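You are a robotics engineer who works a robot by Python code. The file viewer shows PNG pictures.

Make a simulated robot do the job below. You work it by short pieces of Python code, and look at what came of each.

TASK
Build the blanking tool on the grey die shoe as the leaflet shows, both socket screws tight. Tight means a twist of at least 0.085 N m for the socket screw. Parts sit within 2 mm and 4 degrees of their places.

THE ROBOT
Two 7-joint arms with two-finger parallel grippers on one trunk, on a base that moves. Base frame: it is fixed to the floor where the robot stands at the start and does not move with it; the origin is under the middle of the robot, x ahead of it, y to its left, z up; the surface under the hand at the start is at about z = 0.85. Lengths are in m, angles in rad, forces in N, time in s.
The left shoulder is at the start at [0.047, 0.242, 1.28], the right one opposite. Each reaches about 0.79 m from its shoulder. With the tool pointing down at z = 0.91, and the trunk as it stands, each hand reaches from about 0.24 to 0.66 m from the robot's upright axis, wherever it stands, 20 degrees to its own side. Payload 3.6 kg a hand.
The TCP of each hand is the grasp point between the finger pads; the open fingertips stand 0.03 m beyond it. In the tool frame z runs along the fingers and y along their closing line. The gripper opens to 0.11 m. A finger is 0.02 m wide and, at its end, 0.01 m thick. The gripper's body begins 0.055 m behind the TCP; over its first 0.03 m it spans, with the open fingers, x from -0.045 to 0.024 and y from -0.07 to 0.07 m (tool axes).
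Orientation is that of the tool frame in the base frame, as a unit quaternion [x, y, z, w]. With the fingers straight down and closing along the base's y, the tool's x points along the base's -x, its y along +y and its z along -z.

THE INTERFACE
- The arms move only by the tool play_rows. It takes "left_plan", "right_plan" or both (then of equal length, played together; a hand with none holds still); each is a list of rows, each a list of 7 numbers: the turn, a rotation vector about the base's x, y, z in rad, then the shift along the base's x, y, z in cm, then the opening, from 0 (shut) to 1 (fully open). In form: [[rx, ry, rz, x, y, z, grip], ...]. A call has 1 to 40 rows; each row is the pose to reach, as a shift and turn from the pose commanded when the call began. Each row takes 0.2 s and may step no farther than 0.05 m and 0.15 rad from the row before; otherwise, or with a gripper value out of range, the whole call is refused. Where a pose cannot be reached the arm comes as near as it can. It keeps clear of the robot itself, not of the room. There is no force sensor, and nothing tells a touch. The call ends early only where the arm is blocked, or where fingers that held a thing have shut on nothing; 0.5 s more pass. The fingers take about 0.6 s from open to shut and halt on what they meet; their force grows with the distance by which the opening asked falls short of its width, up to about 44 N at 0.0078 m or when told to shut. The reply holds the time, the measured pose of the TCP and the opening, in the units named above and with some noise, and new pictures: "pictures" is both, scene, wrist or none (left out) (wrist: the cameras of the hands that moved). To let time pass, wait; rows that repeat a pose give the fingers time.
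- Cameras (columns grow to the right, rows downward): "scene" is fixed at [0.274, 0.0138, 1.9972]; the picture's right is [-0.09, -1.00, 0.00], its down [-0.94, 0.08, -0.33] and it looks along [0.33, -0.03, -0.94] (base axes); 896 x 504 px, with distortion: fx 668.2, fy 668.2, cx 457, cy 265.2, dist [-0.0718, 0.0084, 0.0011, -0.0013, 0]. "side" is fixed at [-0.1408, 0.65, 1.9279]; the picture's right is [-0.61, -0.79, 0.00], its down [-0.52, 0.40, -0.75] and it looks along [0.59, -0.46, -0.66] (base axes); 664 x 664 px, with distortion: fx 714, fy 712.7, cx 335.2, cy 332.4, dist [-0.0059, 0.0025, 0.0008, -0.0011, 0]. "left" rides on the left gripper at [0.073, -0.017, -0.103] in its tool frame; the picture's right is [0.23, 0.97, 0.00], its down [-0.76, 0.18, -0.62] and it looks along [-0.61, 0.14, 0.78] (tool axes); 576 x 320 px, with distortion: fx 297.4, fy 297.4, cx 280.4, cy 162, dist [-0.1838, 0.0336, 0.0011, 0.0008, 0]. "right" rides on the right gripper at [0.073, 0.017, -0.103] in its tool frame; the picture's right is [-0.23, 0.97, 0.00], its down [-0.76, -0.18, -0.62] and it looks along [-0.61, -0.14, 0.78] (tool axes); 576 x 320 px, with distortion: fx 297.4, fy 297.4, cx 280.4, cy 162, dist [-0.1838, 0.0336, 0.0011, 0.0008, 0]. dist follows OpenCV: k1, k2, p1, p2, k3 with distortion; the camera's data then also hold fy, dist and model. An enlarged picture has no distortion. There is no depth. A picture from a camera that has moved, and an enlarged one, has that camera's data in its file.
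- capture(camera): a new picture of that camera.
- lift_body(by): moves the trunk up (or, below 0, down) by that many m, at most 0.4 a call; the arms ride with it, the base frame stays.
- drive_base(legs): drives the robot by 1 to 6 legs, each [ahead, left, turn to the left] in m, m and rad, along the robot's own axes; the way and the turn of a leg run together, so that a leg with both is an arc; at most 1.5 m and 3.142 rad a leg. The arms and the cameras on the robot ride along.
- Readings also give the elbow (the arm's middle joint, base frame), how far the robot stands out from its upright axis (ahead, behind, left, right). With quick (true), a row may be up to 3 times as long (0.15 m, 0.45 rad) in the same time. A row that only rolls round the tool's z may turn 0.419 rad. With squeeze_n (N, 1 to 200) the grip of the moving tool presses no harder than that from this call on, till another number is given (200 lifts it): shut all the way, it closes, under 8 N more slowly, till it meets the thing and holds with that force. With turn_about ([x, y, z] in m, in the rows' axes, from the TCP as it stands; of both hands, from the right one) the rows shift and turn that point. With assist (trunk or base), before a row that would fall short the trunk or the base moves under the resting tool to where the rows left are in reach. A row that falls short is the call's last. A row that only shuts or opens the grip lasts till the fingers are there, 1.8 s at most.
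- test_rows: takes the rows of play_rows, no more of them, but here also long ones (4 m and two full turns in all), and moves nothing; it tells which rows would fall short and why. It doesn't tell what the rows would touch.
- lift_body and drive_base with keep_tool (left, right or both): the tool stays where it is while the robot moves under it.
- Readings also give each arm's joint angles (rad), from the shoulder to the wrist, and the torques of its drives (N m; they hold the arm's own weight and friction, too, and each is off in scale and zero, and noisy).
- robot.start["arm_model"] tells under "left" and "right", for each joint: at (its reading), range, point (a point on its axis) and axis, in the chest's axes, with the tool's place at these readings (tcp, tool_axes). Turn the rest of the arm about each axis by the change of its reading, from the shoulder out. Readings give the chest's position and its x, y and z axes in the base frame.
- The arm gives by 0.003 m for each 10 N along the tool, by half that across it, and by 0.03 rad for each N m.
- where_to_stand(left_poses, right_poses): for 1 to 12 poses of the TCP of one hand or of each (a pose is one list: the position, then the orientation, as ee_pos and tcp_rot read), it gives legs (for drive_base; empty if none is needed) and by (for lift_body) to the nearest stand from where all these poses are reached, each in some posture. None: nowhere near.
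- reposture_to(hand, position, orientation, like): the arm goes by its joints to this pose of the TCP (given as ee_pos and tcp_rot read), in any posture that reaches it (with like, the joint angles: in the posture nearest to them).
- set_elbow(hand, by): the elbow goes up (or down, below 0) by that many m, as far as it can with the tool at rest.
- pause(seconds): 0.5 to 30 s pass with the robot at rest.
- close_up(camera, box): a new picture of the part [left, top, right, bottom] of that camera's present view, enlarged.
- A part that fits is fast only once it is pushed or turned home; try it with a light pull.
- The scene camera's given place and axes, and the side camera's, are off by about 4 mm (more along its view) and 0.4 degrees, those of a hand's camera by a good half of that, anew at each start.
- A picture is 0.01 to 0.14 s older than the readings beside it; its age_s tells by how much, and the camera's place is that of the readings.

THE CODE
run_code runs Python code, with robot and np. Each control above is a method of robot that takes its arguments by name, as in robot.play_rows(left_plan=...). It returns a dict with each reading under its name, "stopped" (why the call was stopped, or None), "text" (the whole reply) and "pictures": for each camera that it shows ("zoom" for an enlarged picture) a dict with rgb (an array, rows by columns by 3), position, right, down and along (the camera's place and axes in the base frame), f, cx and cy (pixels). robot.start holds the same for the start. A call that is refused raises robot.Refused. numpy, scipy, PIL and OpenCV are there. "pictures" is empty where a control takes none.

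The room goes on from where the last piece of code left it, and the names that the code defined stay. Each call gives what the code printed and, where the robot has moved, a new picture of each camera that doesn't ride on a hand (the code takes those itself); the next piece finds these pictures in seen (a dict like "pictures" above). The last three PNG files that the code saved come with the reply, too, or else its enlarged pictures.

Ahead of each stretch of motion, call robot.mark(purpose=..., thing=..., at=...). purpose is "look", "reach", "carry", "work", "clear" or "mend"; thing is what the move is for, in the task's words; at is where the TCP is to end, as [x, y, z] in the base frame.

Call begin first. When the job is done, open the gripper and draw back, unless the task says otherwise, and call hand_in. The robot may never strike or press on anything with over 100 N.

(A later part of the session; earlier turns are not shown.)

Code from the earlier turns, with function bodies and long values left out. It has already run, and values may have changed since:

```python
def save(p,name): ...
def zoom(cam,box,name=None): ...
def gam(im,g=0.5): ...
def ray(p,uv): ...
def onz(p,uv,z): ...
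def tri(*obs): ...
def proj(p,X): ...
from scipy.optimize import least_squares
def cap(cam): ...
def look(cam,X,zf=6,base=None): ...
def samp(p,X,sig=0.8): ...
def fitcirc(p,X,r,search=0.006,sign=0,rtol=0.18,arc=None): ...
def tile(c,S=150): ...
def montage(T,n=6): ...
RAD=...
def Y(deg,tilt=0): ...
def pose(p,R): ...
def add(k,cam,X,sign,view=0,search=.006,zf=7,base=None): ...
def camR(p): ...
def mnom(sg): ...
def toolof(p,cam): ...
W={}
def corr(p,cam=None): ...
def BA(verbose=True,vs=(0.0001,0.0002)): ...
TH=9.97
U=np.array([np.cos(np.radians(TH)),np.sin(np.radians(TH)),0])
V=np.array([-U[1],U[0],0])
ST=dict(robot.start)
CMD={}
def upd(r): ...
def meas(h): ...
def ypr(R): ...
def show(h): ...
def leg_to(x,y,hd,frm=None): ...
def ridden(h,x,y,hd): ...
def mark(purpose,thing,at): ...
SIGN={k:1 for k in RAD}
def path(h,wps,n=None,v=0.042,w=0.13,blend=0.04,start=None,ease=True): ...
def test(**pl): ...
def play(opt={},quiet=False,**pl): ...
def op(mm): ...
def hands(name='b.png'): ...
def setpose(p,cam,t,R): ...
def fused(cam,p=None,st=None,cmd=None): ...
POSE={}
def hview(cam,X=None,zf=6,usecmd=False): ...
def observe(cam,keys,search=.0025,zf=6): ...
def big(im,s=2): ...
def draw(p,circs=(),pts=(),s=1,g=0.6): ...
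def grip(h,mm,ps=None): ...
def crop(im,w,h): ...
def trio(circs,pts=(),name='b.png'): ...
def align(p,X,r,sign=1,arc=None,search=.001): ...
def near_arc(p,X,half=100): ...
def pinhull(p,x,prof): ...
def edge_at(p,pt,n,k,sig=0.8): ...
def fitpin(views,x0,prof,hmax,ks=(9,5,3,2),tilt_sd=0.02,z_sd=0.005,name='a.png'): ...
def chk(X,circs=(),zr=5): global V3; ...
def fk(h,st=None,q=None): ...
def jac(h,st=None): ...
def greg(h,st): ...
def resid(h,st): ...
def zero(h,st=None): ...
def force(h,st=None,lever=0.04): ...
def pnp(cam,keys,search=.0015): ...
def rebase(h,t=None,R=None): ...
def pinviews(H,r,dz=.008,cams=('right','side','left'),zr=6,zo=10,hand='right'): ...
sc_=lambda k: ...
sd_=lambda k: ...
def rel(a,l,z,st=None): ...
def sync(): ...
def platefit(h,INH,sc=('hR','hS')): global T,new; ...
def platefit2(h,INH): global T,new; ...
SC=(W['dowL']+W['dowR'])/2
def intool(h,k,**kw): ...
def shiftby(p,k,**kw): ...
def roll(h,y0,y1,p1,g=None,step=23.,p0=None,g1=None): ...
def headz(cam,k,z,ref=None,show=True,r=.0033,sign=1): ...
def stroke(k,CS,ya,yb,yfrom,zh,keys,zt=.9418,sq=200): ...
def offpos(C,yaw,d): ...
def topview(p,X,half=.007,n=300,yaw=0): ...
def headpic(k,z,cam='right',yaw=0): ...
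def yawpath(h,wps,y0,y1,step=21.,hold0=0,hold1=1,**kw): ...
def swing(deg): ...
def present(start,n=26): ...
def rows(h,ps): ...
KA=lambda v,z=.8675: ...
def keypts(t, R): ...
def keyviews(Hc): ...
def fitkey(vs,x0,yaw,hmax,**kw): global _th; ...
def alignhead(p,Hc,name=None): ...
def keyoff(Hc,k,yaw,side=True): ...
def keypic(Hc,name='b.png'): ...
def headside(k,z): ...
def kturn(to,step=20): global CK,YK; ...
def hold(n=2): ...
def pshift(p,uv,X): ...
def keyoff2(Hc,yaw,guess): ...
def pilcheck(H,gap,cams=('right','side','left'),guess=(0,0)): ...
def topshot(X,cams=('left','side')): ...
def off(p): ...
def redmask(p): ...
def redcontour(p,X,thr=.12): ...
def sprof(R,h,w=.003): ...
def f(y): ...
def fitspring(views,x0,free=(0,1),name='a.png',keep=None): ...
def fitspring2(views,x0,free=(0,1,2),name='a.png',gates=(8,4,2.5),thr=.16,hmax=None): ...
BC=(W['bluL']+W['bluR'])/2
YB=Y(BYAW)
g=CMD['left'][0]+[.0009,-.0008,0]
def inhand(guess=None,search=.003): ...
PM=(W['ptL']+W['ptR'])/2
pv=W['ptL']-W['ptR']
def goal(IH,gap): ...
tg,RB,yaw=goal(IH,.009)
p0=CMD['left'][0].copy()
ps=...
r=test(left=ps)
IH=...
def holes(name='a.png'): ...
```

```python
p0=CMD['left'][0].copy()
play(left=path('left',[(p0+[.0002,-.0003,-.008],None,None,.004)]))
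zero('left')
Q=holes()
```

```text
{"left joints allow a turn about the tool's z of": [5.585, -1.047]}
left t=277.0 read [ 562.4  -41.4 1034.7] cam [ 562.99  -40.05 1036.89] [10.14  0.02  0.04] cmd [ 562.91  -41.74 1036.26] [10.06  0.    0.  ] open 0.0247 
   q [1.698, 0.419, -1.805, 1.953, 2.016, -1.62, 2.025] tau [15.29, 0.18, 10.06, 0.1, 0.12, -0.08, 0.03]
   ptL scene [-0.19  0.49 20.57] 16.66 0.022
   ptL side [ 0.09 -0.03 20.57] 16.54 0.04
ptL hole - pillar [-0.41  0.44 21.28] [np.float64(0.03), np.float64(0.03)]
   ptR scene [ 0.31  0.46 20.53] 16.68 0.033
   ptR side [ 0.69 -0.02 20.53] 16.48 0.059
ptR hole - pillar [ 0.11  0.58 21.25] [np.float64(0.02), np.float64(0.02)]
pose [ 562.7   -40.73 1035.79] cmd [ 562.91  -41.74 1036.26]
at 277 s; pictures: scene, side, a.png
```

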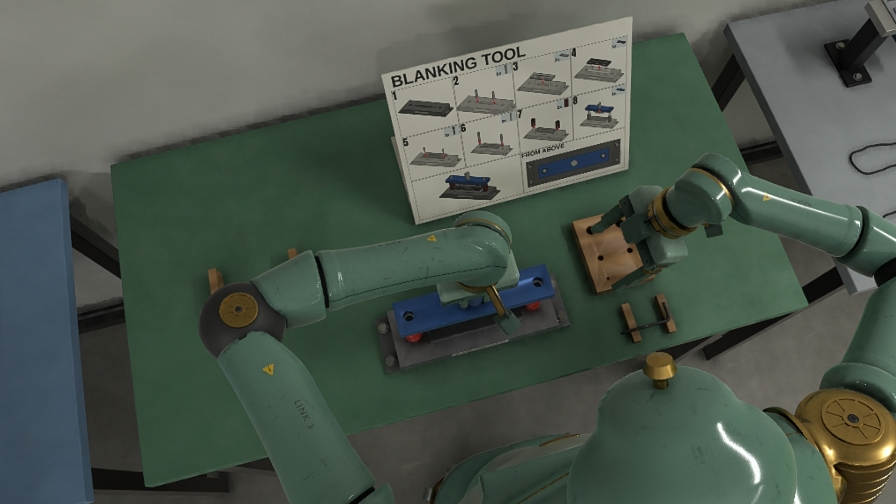

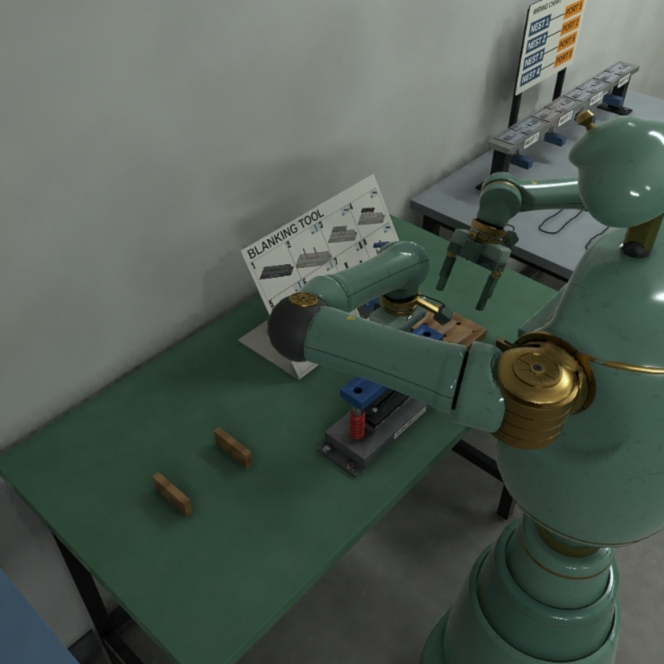

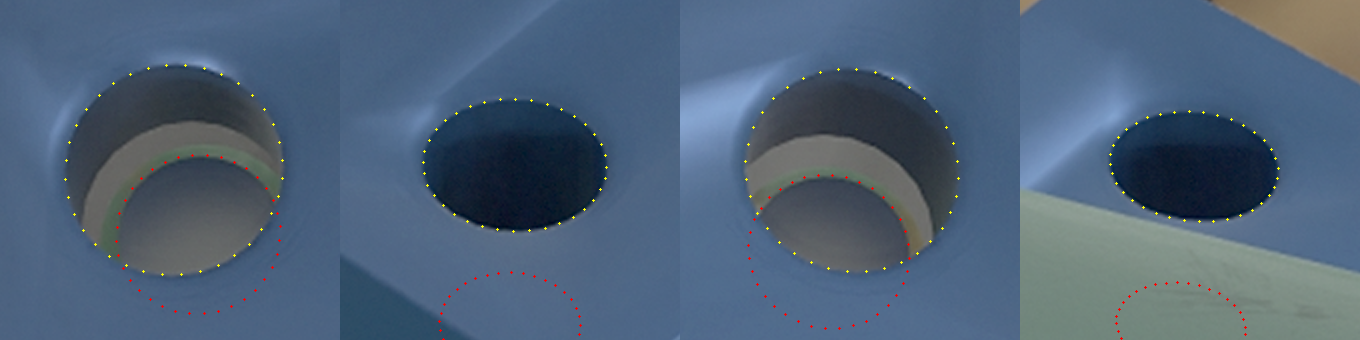

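```python
p0=CMD['left'][0].copy();RB2=Y(yaw-.1)
play(left=path('left',[(p0+[.0001,-.0004,-.003],RB2,None,.004),(p0+[.0001,-.0004,-.013],None,None,.004)],blend=0))
force('left')
Q=holes()
```

```text
{"left joints allow a turn about the tool's z of": [5.585, -1.047]}
left t=278.4 read [ 561.8  -41.6 1022.6] cam [ 562.02  -40.91 1024.08] [10.16 -0.06  0.03] cmd [ 563.01  -42.14 1023.26] [9.96 0.   0.  ] open 0.0247 
   q [1.672, 0.412, -1.815, 1.944, 1.981, -1.606, 2.023] tau [15.63, 1.18, 9.61, 0.08, 0.1, 0.04, -0.06]
  force on left [-0.6 -1.3  0.8] moment [ 0.46 -0.11  0.08]
   ptL scene [-0.49 -0.68  8.11] 16.65 0.043
   ptL side [-0.18 -1.29  8.11] 16.55 0.031
ptL hole - pillar [-0.76 -0.75  8.96] [np.float64(0.04), np.float64(0.04)]
   ptR scene [-0.2  -0.74  8.08] 16.64 0.041
   ptR side [ 0.07 -1.22  8.08] 16.59 0.065
ptR hole - pillar [-0.42 -0.65  8.74] [np.float64(0.02), np.float64(0.02)]
pose [ 561.91  -41.26 1023.34] cmd [ 563.01  -42.14 1023.26]
at 278 s; pictures: scene, side, a.png
```

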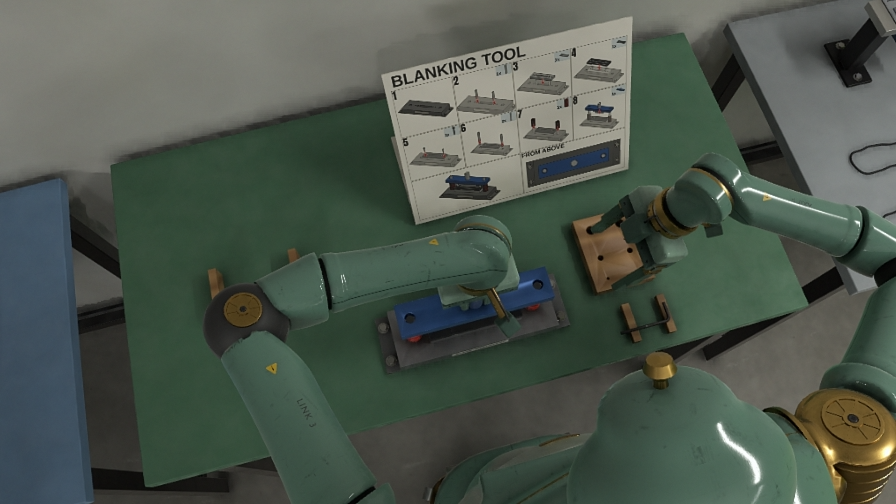

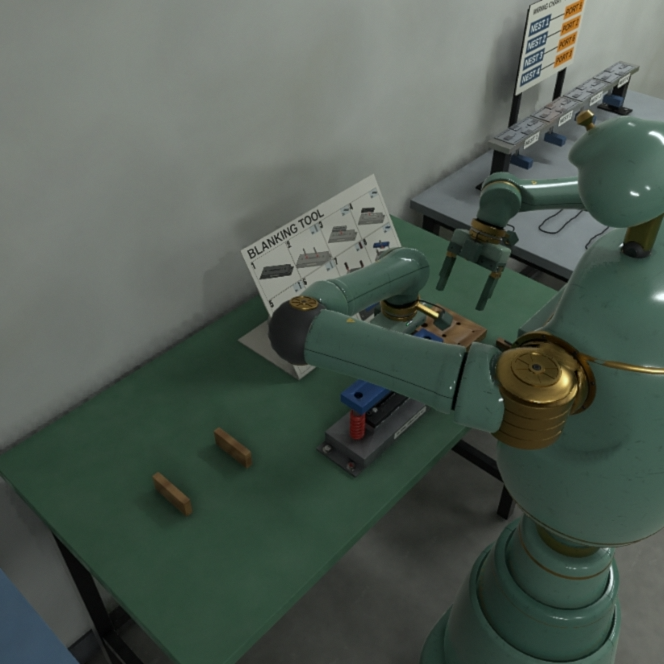

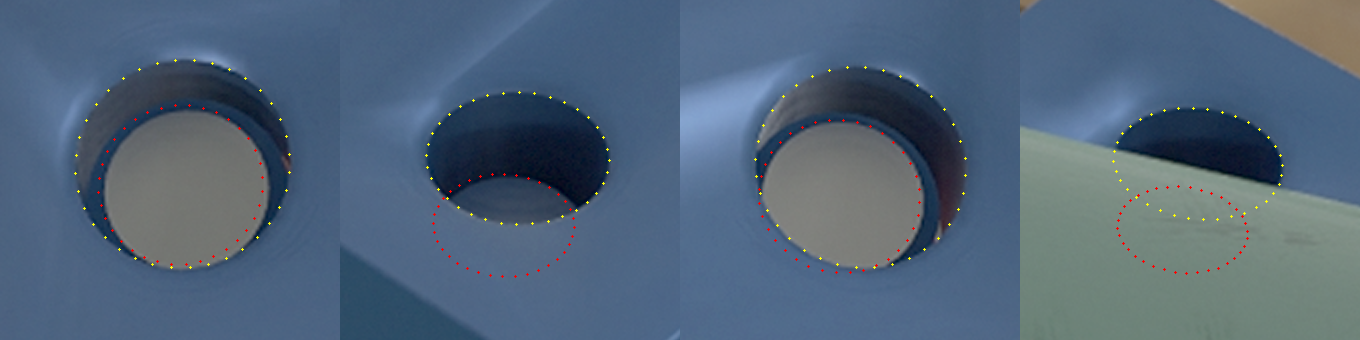

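```python
p0=CMD['left'][0].copy()
play(left=path('left',[(p0+[.0005,.0004,-.020],None,None,.007),(p0+[.0005,.0004,-.0275],None,None,.003)],blend=0))
force('left')
hview('left');t,R=POSE['left'];print((t+R.apply(IH))*1000)
ims=[crop(big(gam(hview('side',W['pilL']+[0,0,.055],8)['rgb'],.55)),640,640),crop(big(gam(hview('right',W['pilR']+[0,0,.055],2.6)['rgb'],.55)),640,640)[::-1,::-1]]
save(np.hstack(ims),'a.png')
```

```text
{"left joints allow a turn about the tool's z of": [5.236, -1.047]}
left t=280.0 read [562.3 -40.2 997.9] cam [563.11 -40.27 998.68] [10.37 -0.16 -0.05] cmd [563.51 -41.74 995.76] [9.96 0.   0.  ] open 0.0247 
   q [1.587, 0.415, -1.805, 1.92, 1.904, -1.607, 2.016] tau [13.51, 1.26, 7.7, 0.95, -0.42, 0.02, -0.03]
  force on left [-0.1 -0.9  8.4] moment [0.46 0.56 0.06]
[[ 545.7279   62.2669  963.3234]
 [ 582.6884 -142.321   963.6436]]
at 280 s; pictures: scene, side, a.png
```

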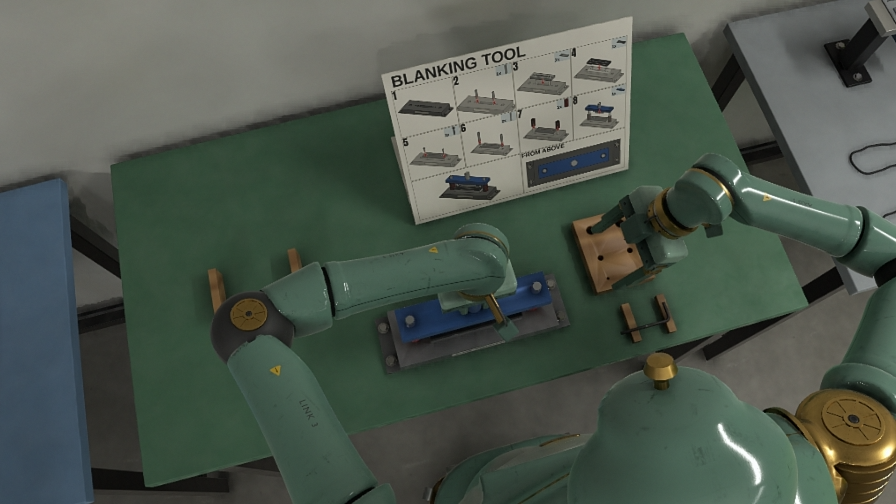

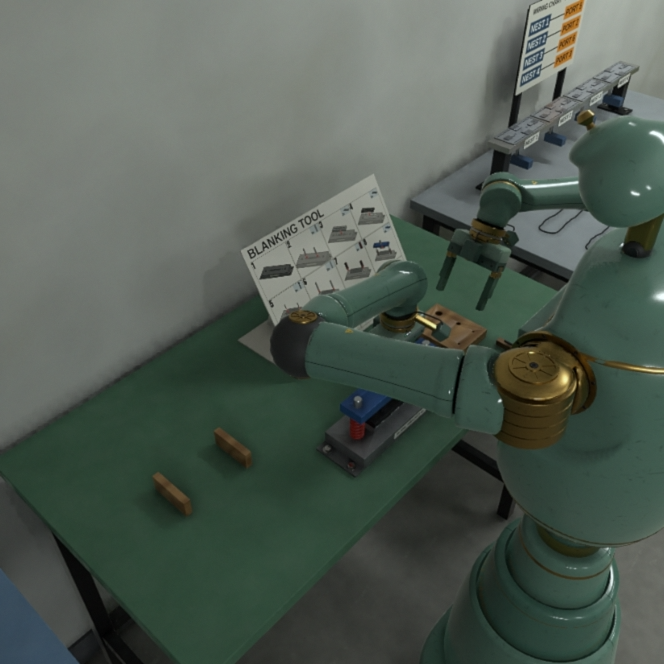

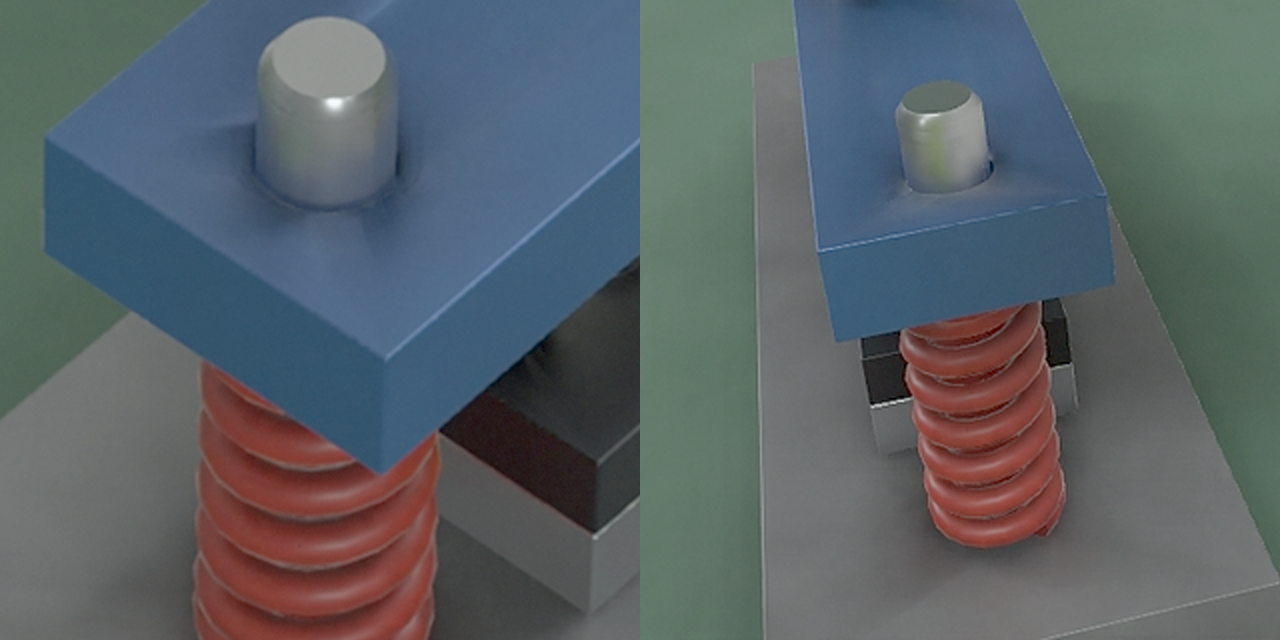

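```python
p0=CMD['left'][0].copy();end=np.array([.48,.24,1.14])
mark('clear','blue punch holder',end)
play(left=[(p0+[0,-.0003,-.001],RB2,0.0),(p0+[0,-.0003,-.001],RB2,op(55))],quiet=True)
ps=path('left',[(p0+[0,0,.08],None,None,.03),(end,Y(-55,10),op(86))],blend=.025)
r=test(left=ps)
if 'every row' in r['text']: play(left=ps)
X=np.r_[SC[:2],.93]
save(big(gam(hview('side',X,4)['rgb'],.55)),'a.png');save(big(gam(hview('scene',X,4)['rgb'],.55)),'b.png');save(big(gam(hview('left',X,1.6)['rgb'],.55))[::-1,::-1],'c.png')
```

```text
{"left joints allow a turn about the tool's z of": [5.236, -1.047]}
13 rows: every row is in reach
{"left joints allow a turn about the tool's z of": [3.142, -2.793]}
left t=284.3 read [ 477.6  240.  1140.2] cam [ 479.47  240.45 1141.19] [-54.93 -10.01   0.28] cmd [ 480.  240. 1140.] [-55. -10.   0.] open 0.0847 
   q [1.698, 1.489, -1.456, 2.204, 2.334, -1.868, 0.192] tau [5.15, -1.13, 6.3, -0.18, 0.13, 0.09, 0.02]
at 284 s; pictures: scene, side, a.png, b.png, c.png
```

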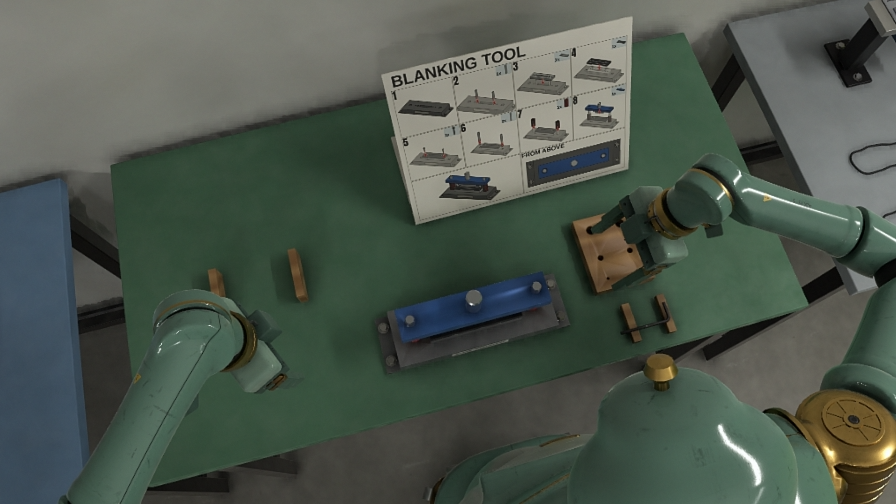

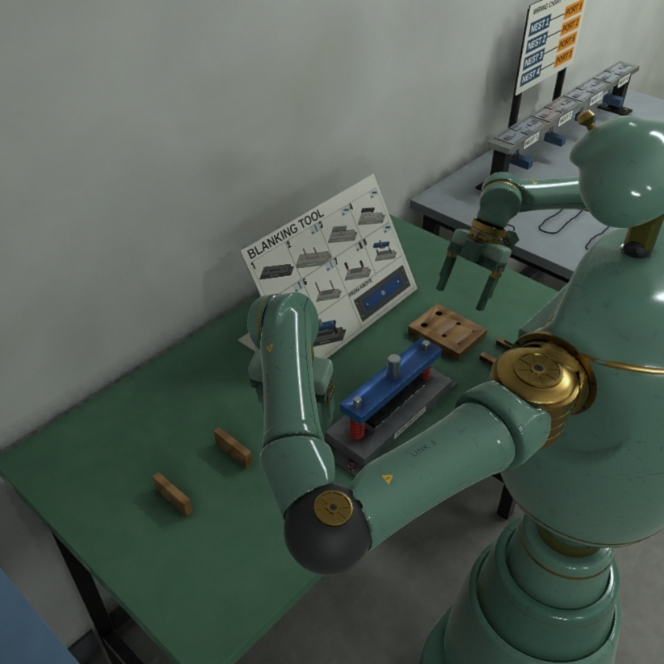

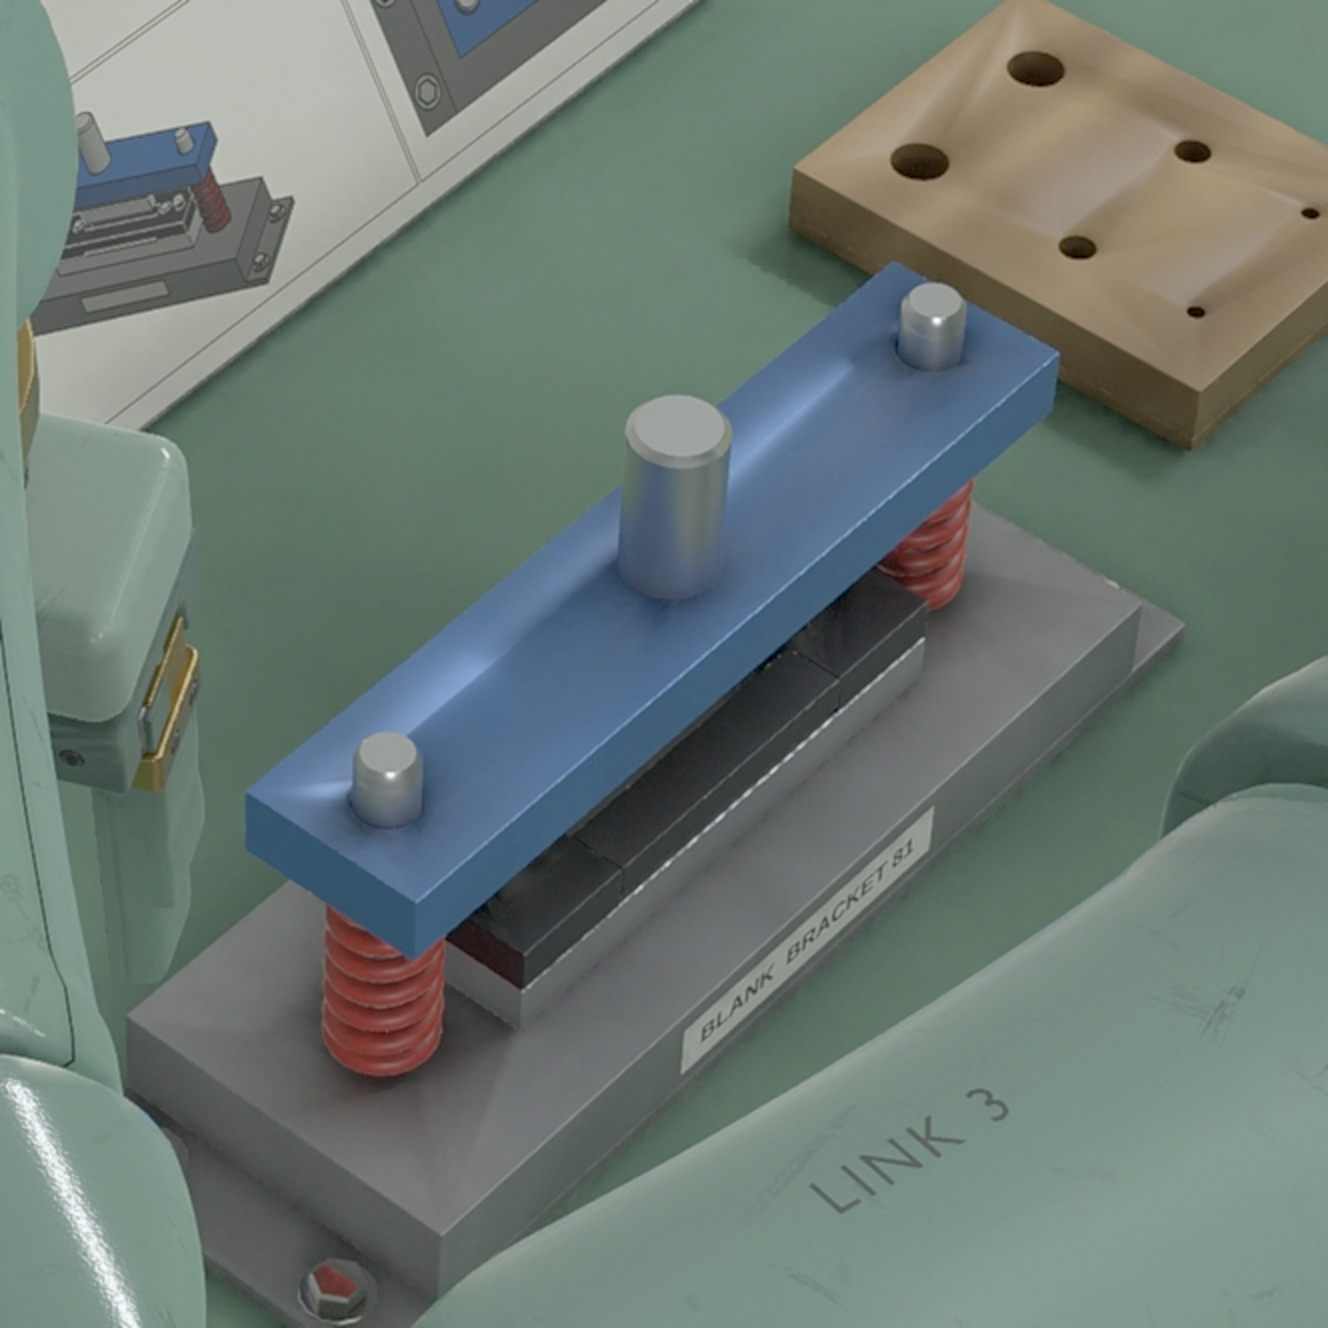

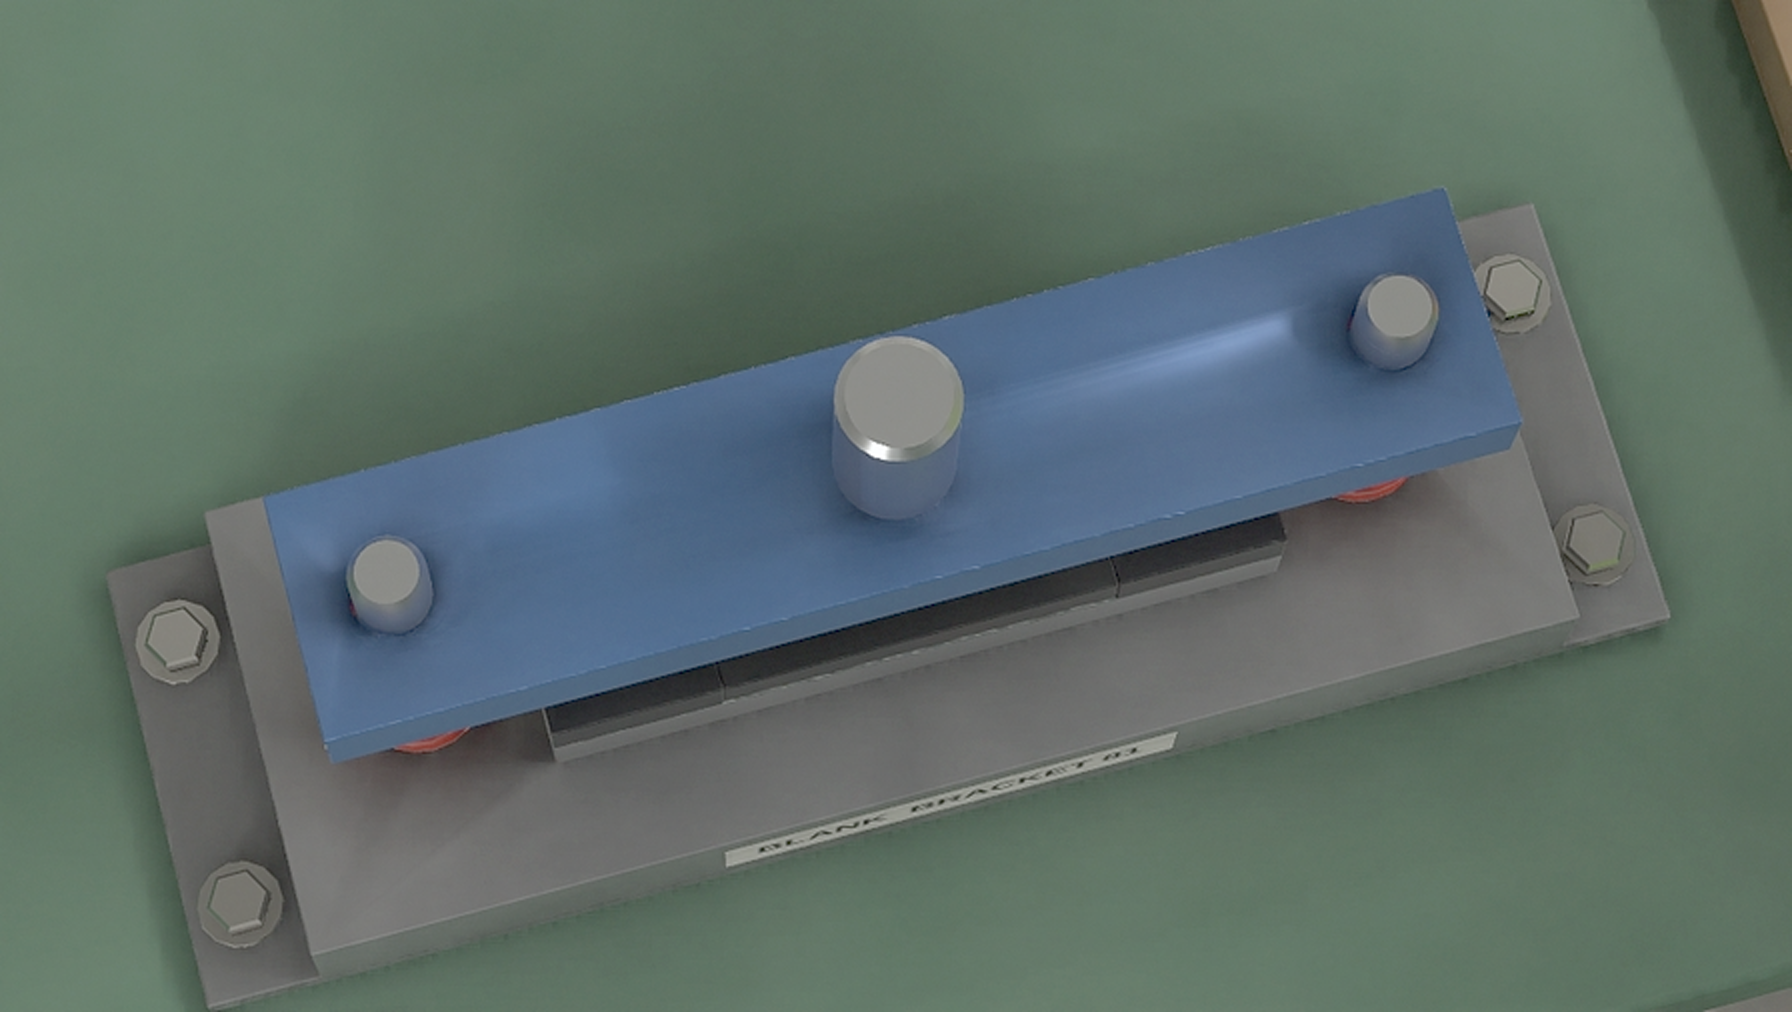

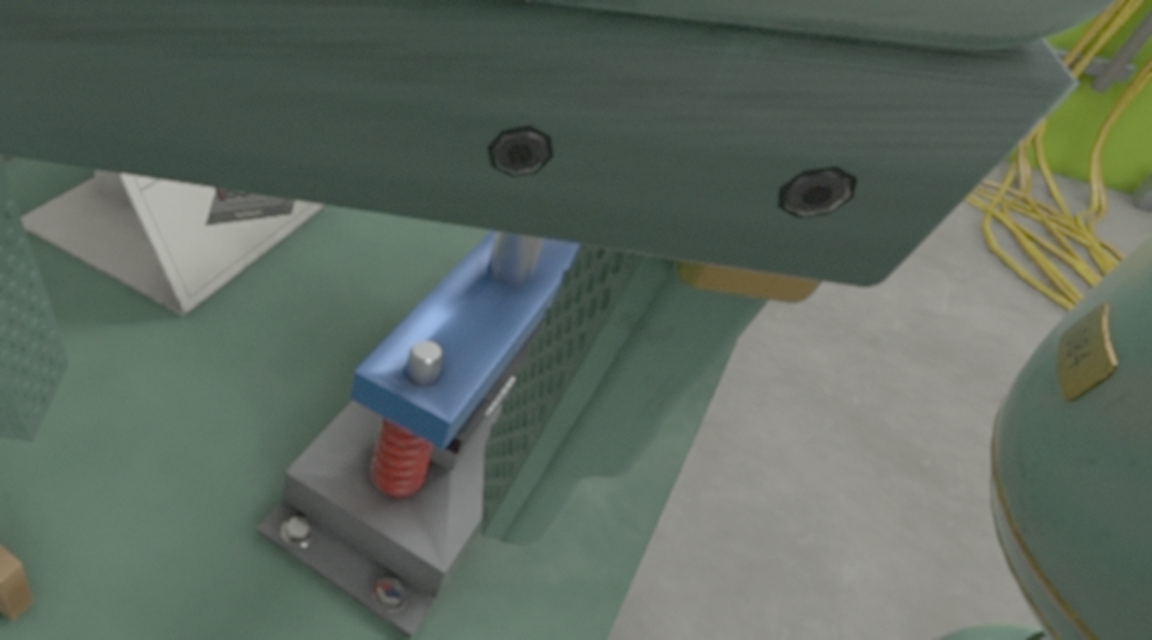

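```python
W['shk2']=np.r_[SC[:2],1.010];RAD['shk2']=.0105;SIGN['shk2']=0
T=[];new=[]
ob={c:observe(c,['ptL','ptR','shk2']) for c in('scene','side')}
for i,(k,ref) in enumerate((('ptL',W['pilL']),('ptR',W['pilR']),('shk2',np.r_[SC[:2],.88044]))):
    Q,e=tri(*[(ob[c][i]['p'],ob[c][i]['uv']) for c in ob]);print(k,((Q-ref)*1000).round(2),e)
X=np.r_[SC[:2],.93];ps_=hview('side',X,4);pc_=hview('scene',X,4)
for a,b in(((247,795),(263,497)),((416,902),(325,741)),((893,262),(1444,188)),((1059,353),(1521,422))):
    Q,e=tri((ps_,(np.array(a)+.5)/2-.5),(pc_,(np.array(b)+.5)/2-.5));print('corner',round((Q-SC)@U*1000,1),round((Q-SC)@V*1000,1),round(Q[2]*1000,1),e)
z=robot.close_up(camera='scene',box=[420,160,520,216])['pictures']['zoom'];save(big(gam(z['rgb'],.6)),'a.png')
z=robot.close_up(camera='scene',box=[560,200,720,360])['pictures']['zoom'];save(gam(z['rgb'],.6),'b.png')
print(ST['left_opening'],ST['right_opening'],ST['right_ee_pos'])
```

```text
0 scene ptL [546.12  61.64 980.44] d [-0.03  0.42  0.  ] dia 12.8 res 0.04
1 scene ptR [ 582.05 -143.17  980.43] d [0.04 0.37 0.  ] dia 12.79 res 0.048
2 scene shk2 [ 564.85  -40.62 1010.  ] d [0.74 0.75 0.  ] dia 22.38 res 0.184
3 side ptL [545.91  61.55 980.44] d [-0.24  0.33  0.  ] dia 12.85 res 0.08
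4 side ptR [ 582.1  -143.22  980.43] d [0.09 0.32 0.  ] dia 12.81 res 0.114
5 side shk2 [ 564.23  -40.72 1010.  ] d [0.12 0.65 0.  ] dia 20.99 res 0.044
ptL [-0.25  0.6  99.98] [np.float64(0.11), np.float64(0.11)]
ptR [  0.08   0.63 100.09] [np.float64(0.01), np.float64(0.01)]
shk2 [  0.56   0.59 129.34] [np.float64(0.28), np.float64(0.28)]
corner 25.4 124.5 964.0 [np.float64(0.39), np.float64(0.39)]
corner -26.1 124.4 965.5 [np.float64(0.06), np.float64(0.06)]
corner 25.9 -122.7 965.1 [np.float64(0.05), np.float64(0.05)]
corner -25.6 -122.6 965.5 [np.float64(0.04), np.float64(0.04)]
0.0847 0.0858 [0.6055, -0.2642, 1.05]
at 284 s; pictures: a.png, b.png
```

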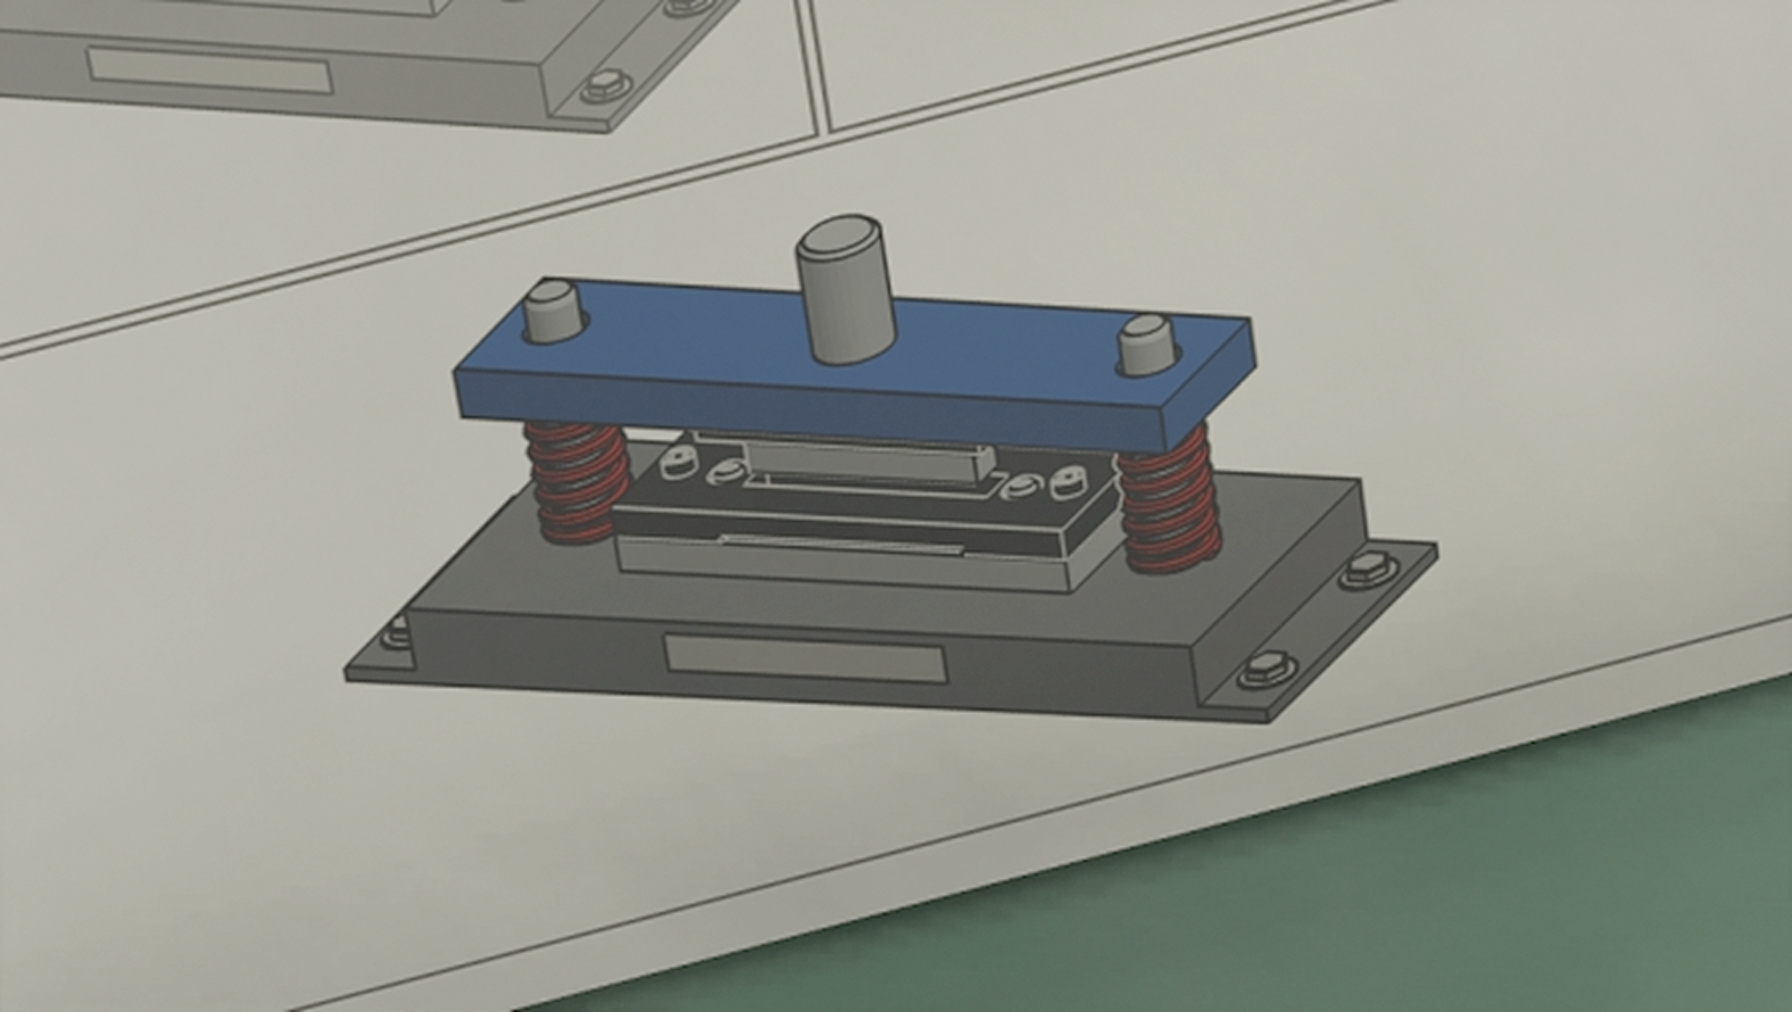

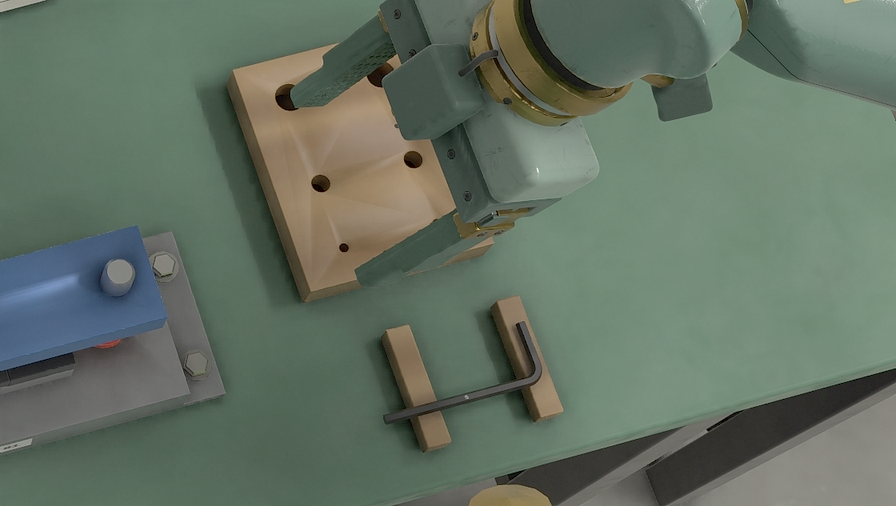

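```python
rebase('right');end=CMD['right'][0]-V*.07+[0,0,.08]
mark('clear','blanking tool',end)
ps=path('right',[(end,Y(TH-270,12),None)])
r=test(right=ps)
if 'every row' in r['text']: play(right=ps)
```

```text
4 rows: every row is in reach
{"right joints allow a turn about the tool's z of": [1.571, -5.061]}
right t=285.5 read [ 619.6 -334.2 1129.4] cam [ 618.99 -332.1  1129.88] [100.05 -12.18   0.01] cmd [ 617.47 -332.43 1129.86] [ 99.97 -12.     0.  ] open 0.0858 
   q [1.442, 1.065, -1.204, 2.112, -2.087, 1.951, 1.976] tau [12.16, 3.0, 6.56, -0.59, -0.08, 0.09, 0.0]
at 286 s; pictures: scene, side
```

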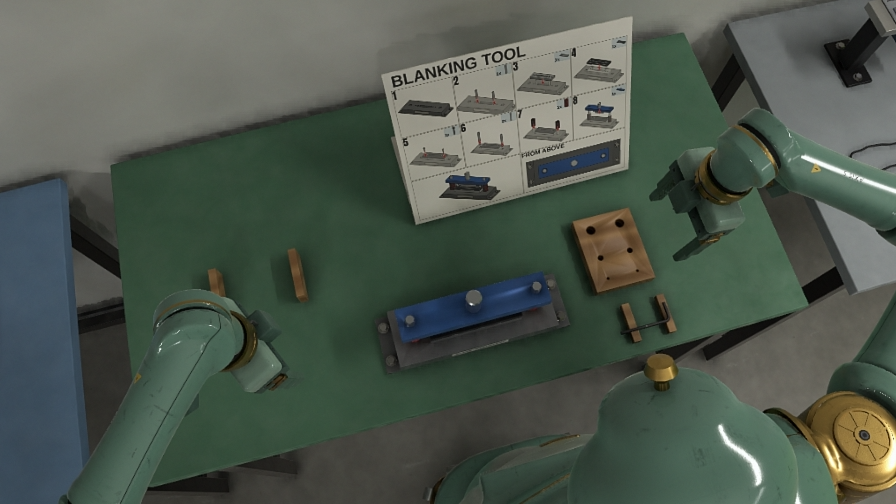

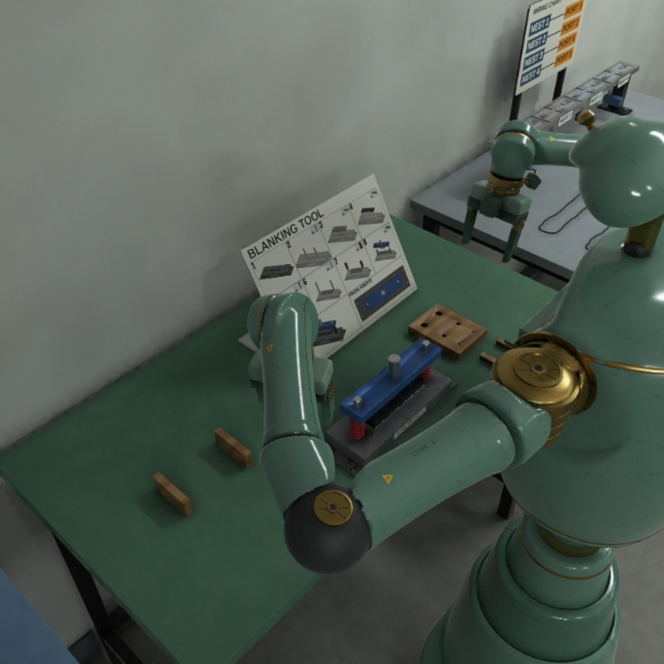

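Request:
hand_in()

```text
Handed in.
```

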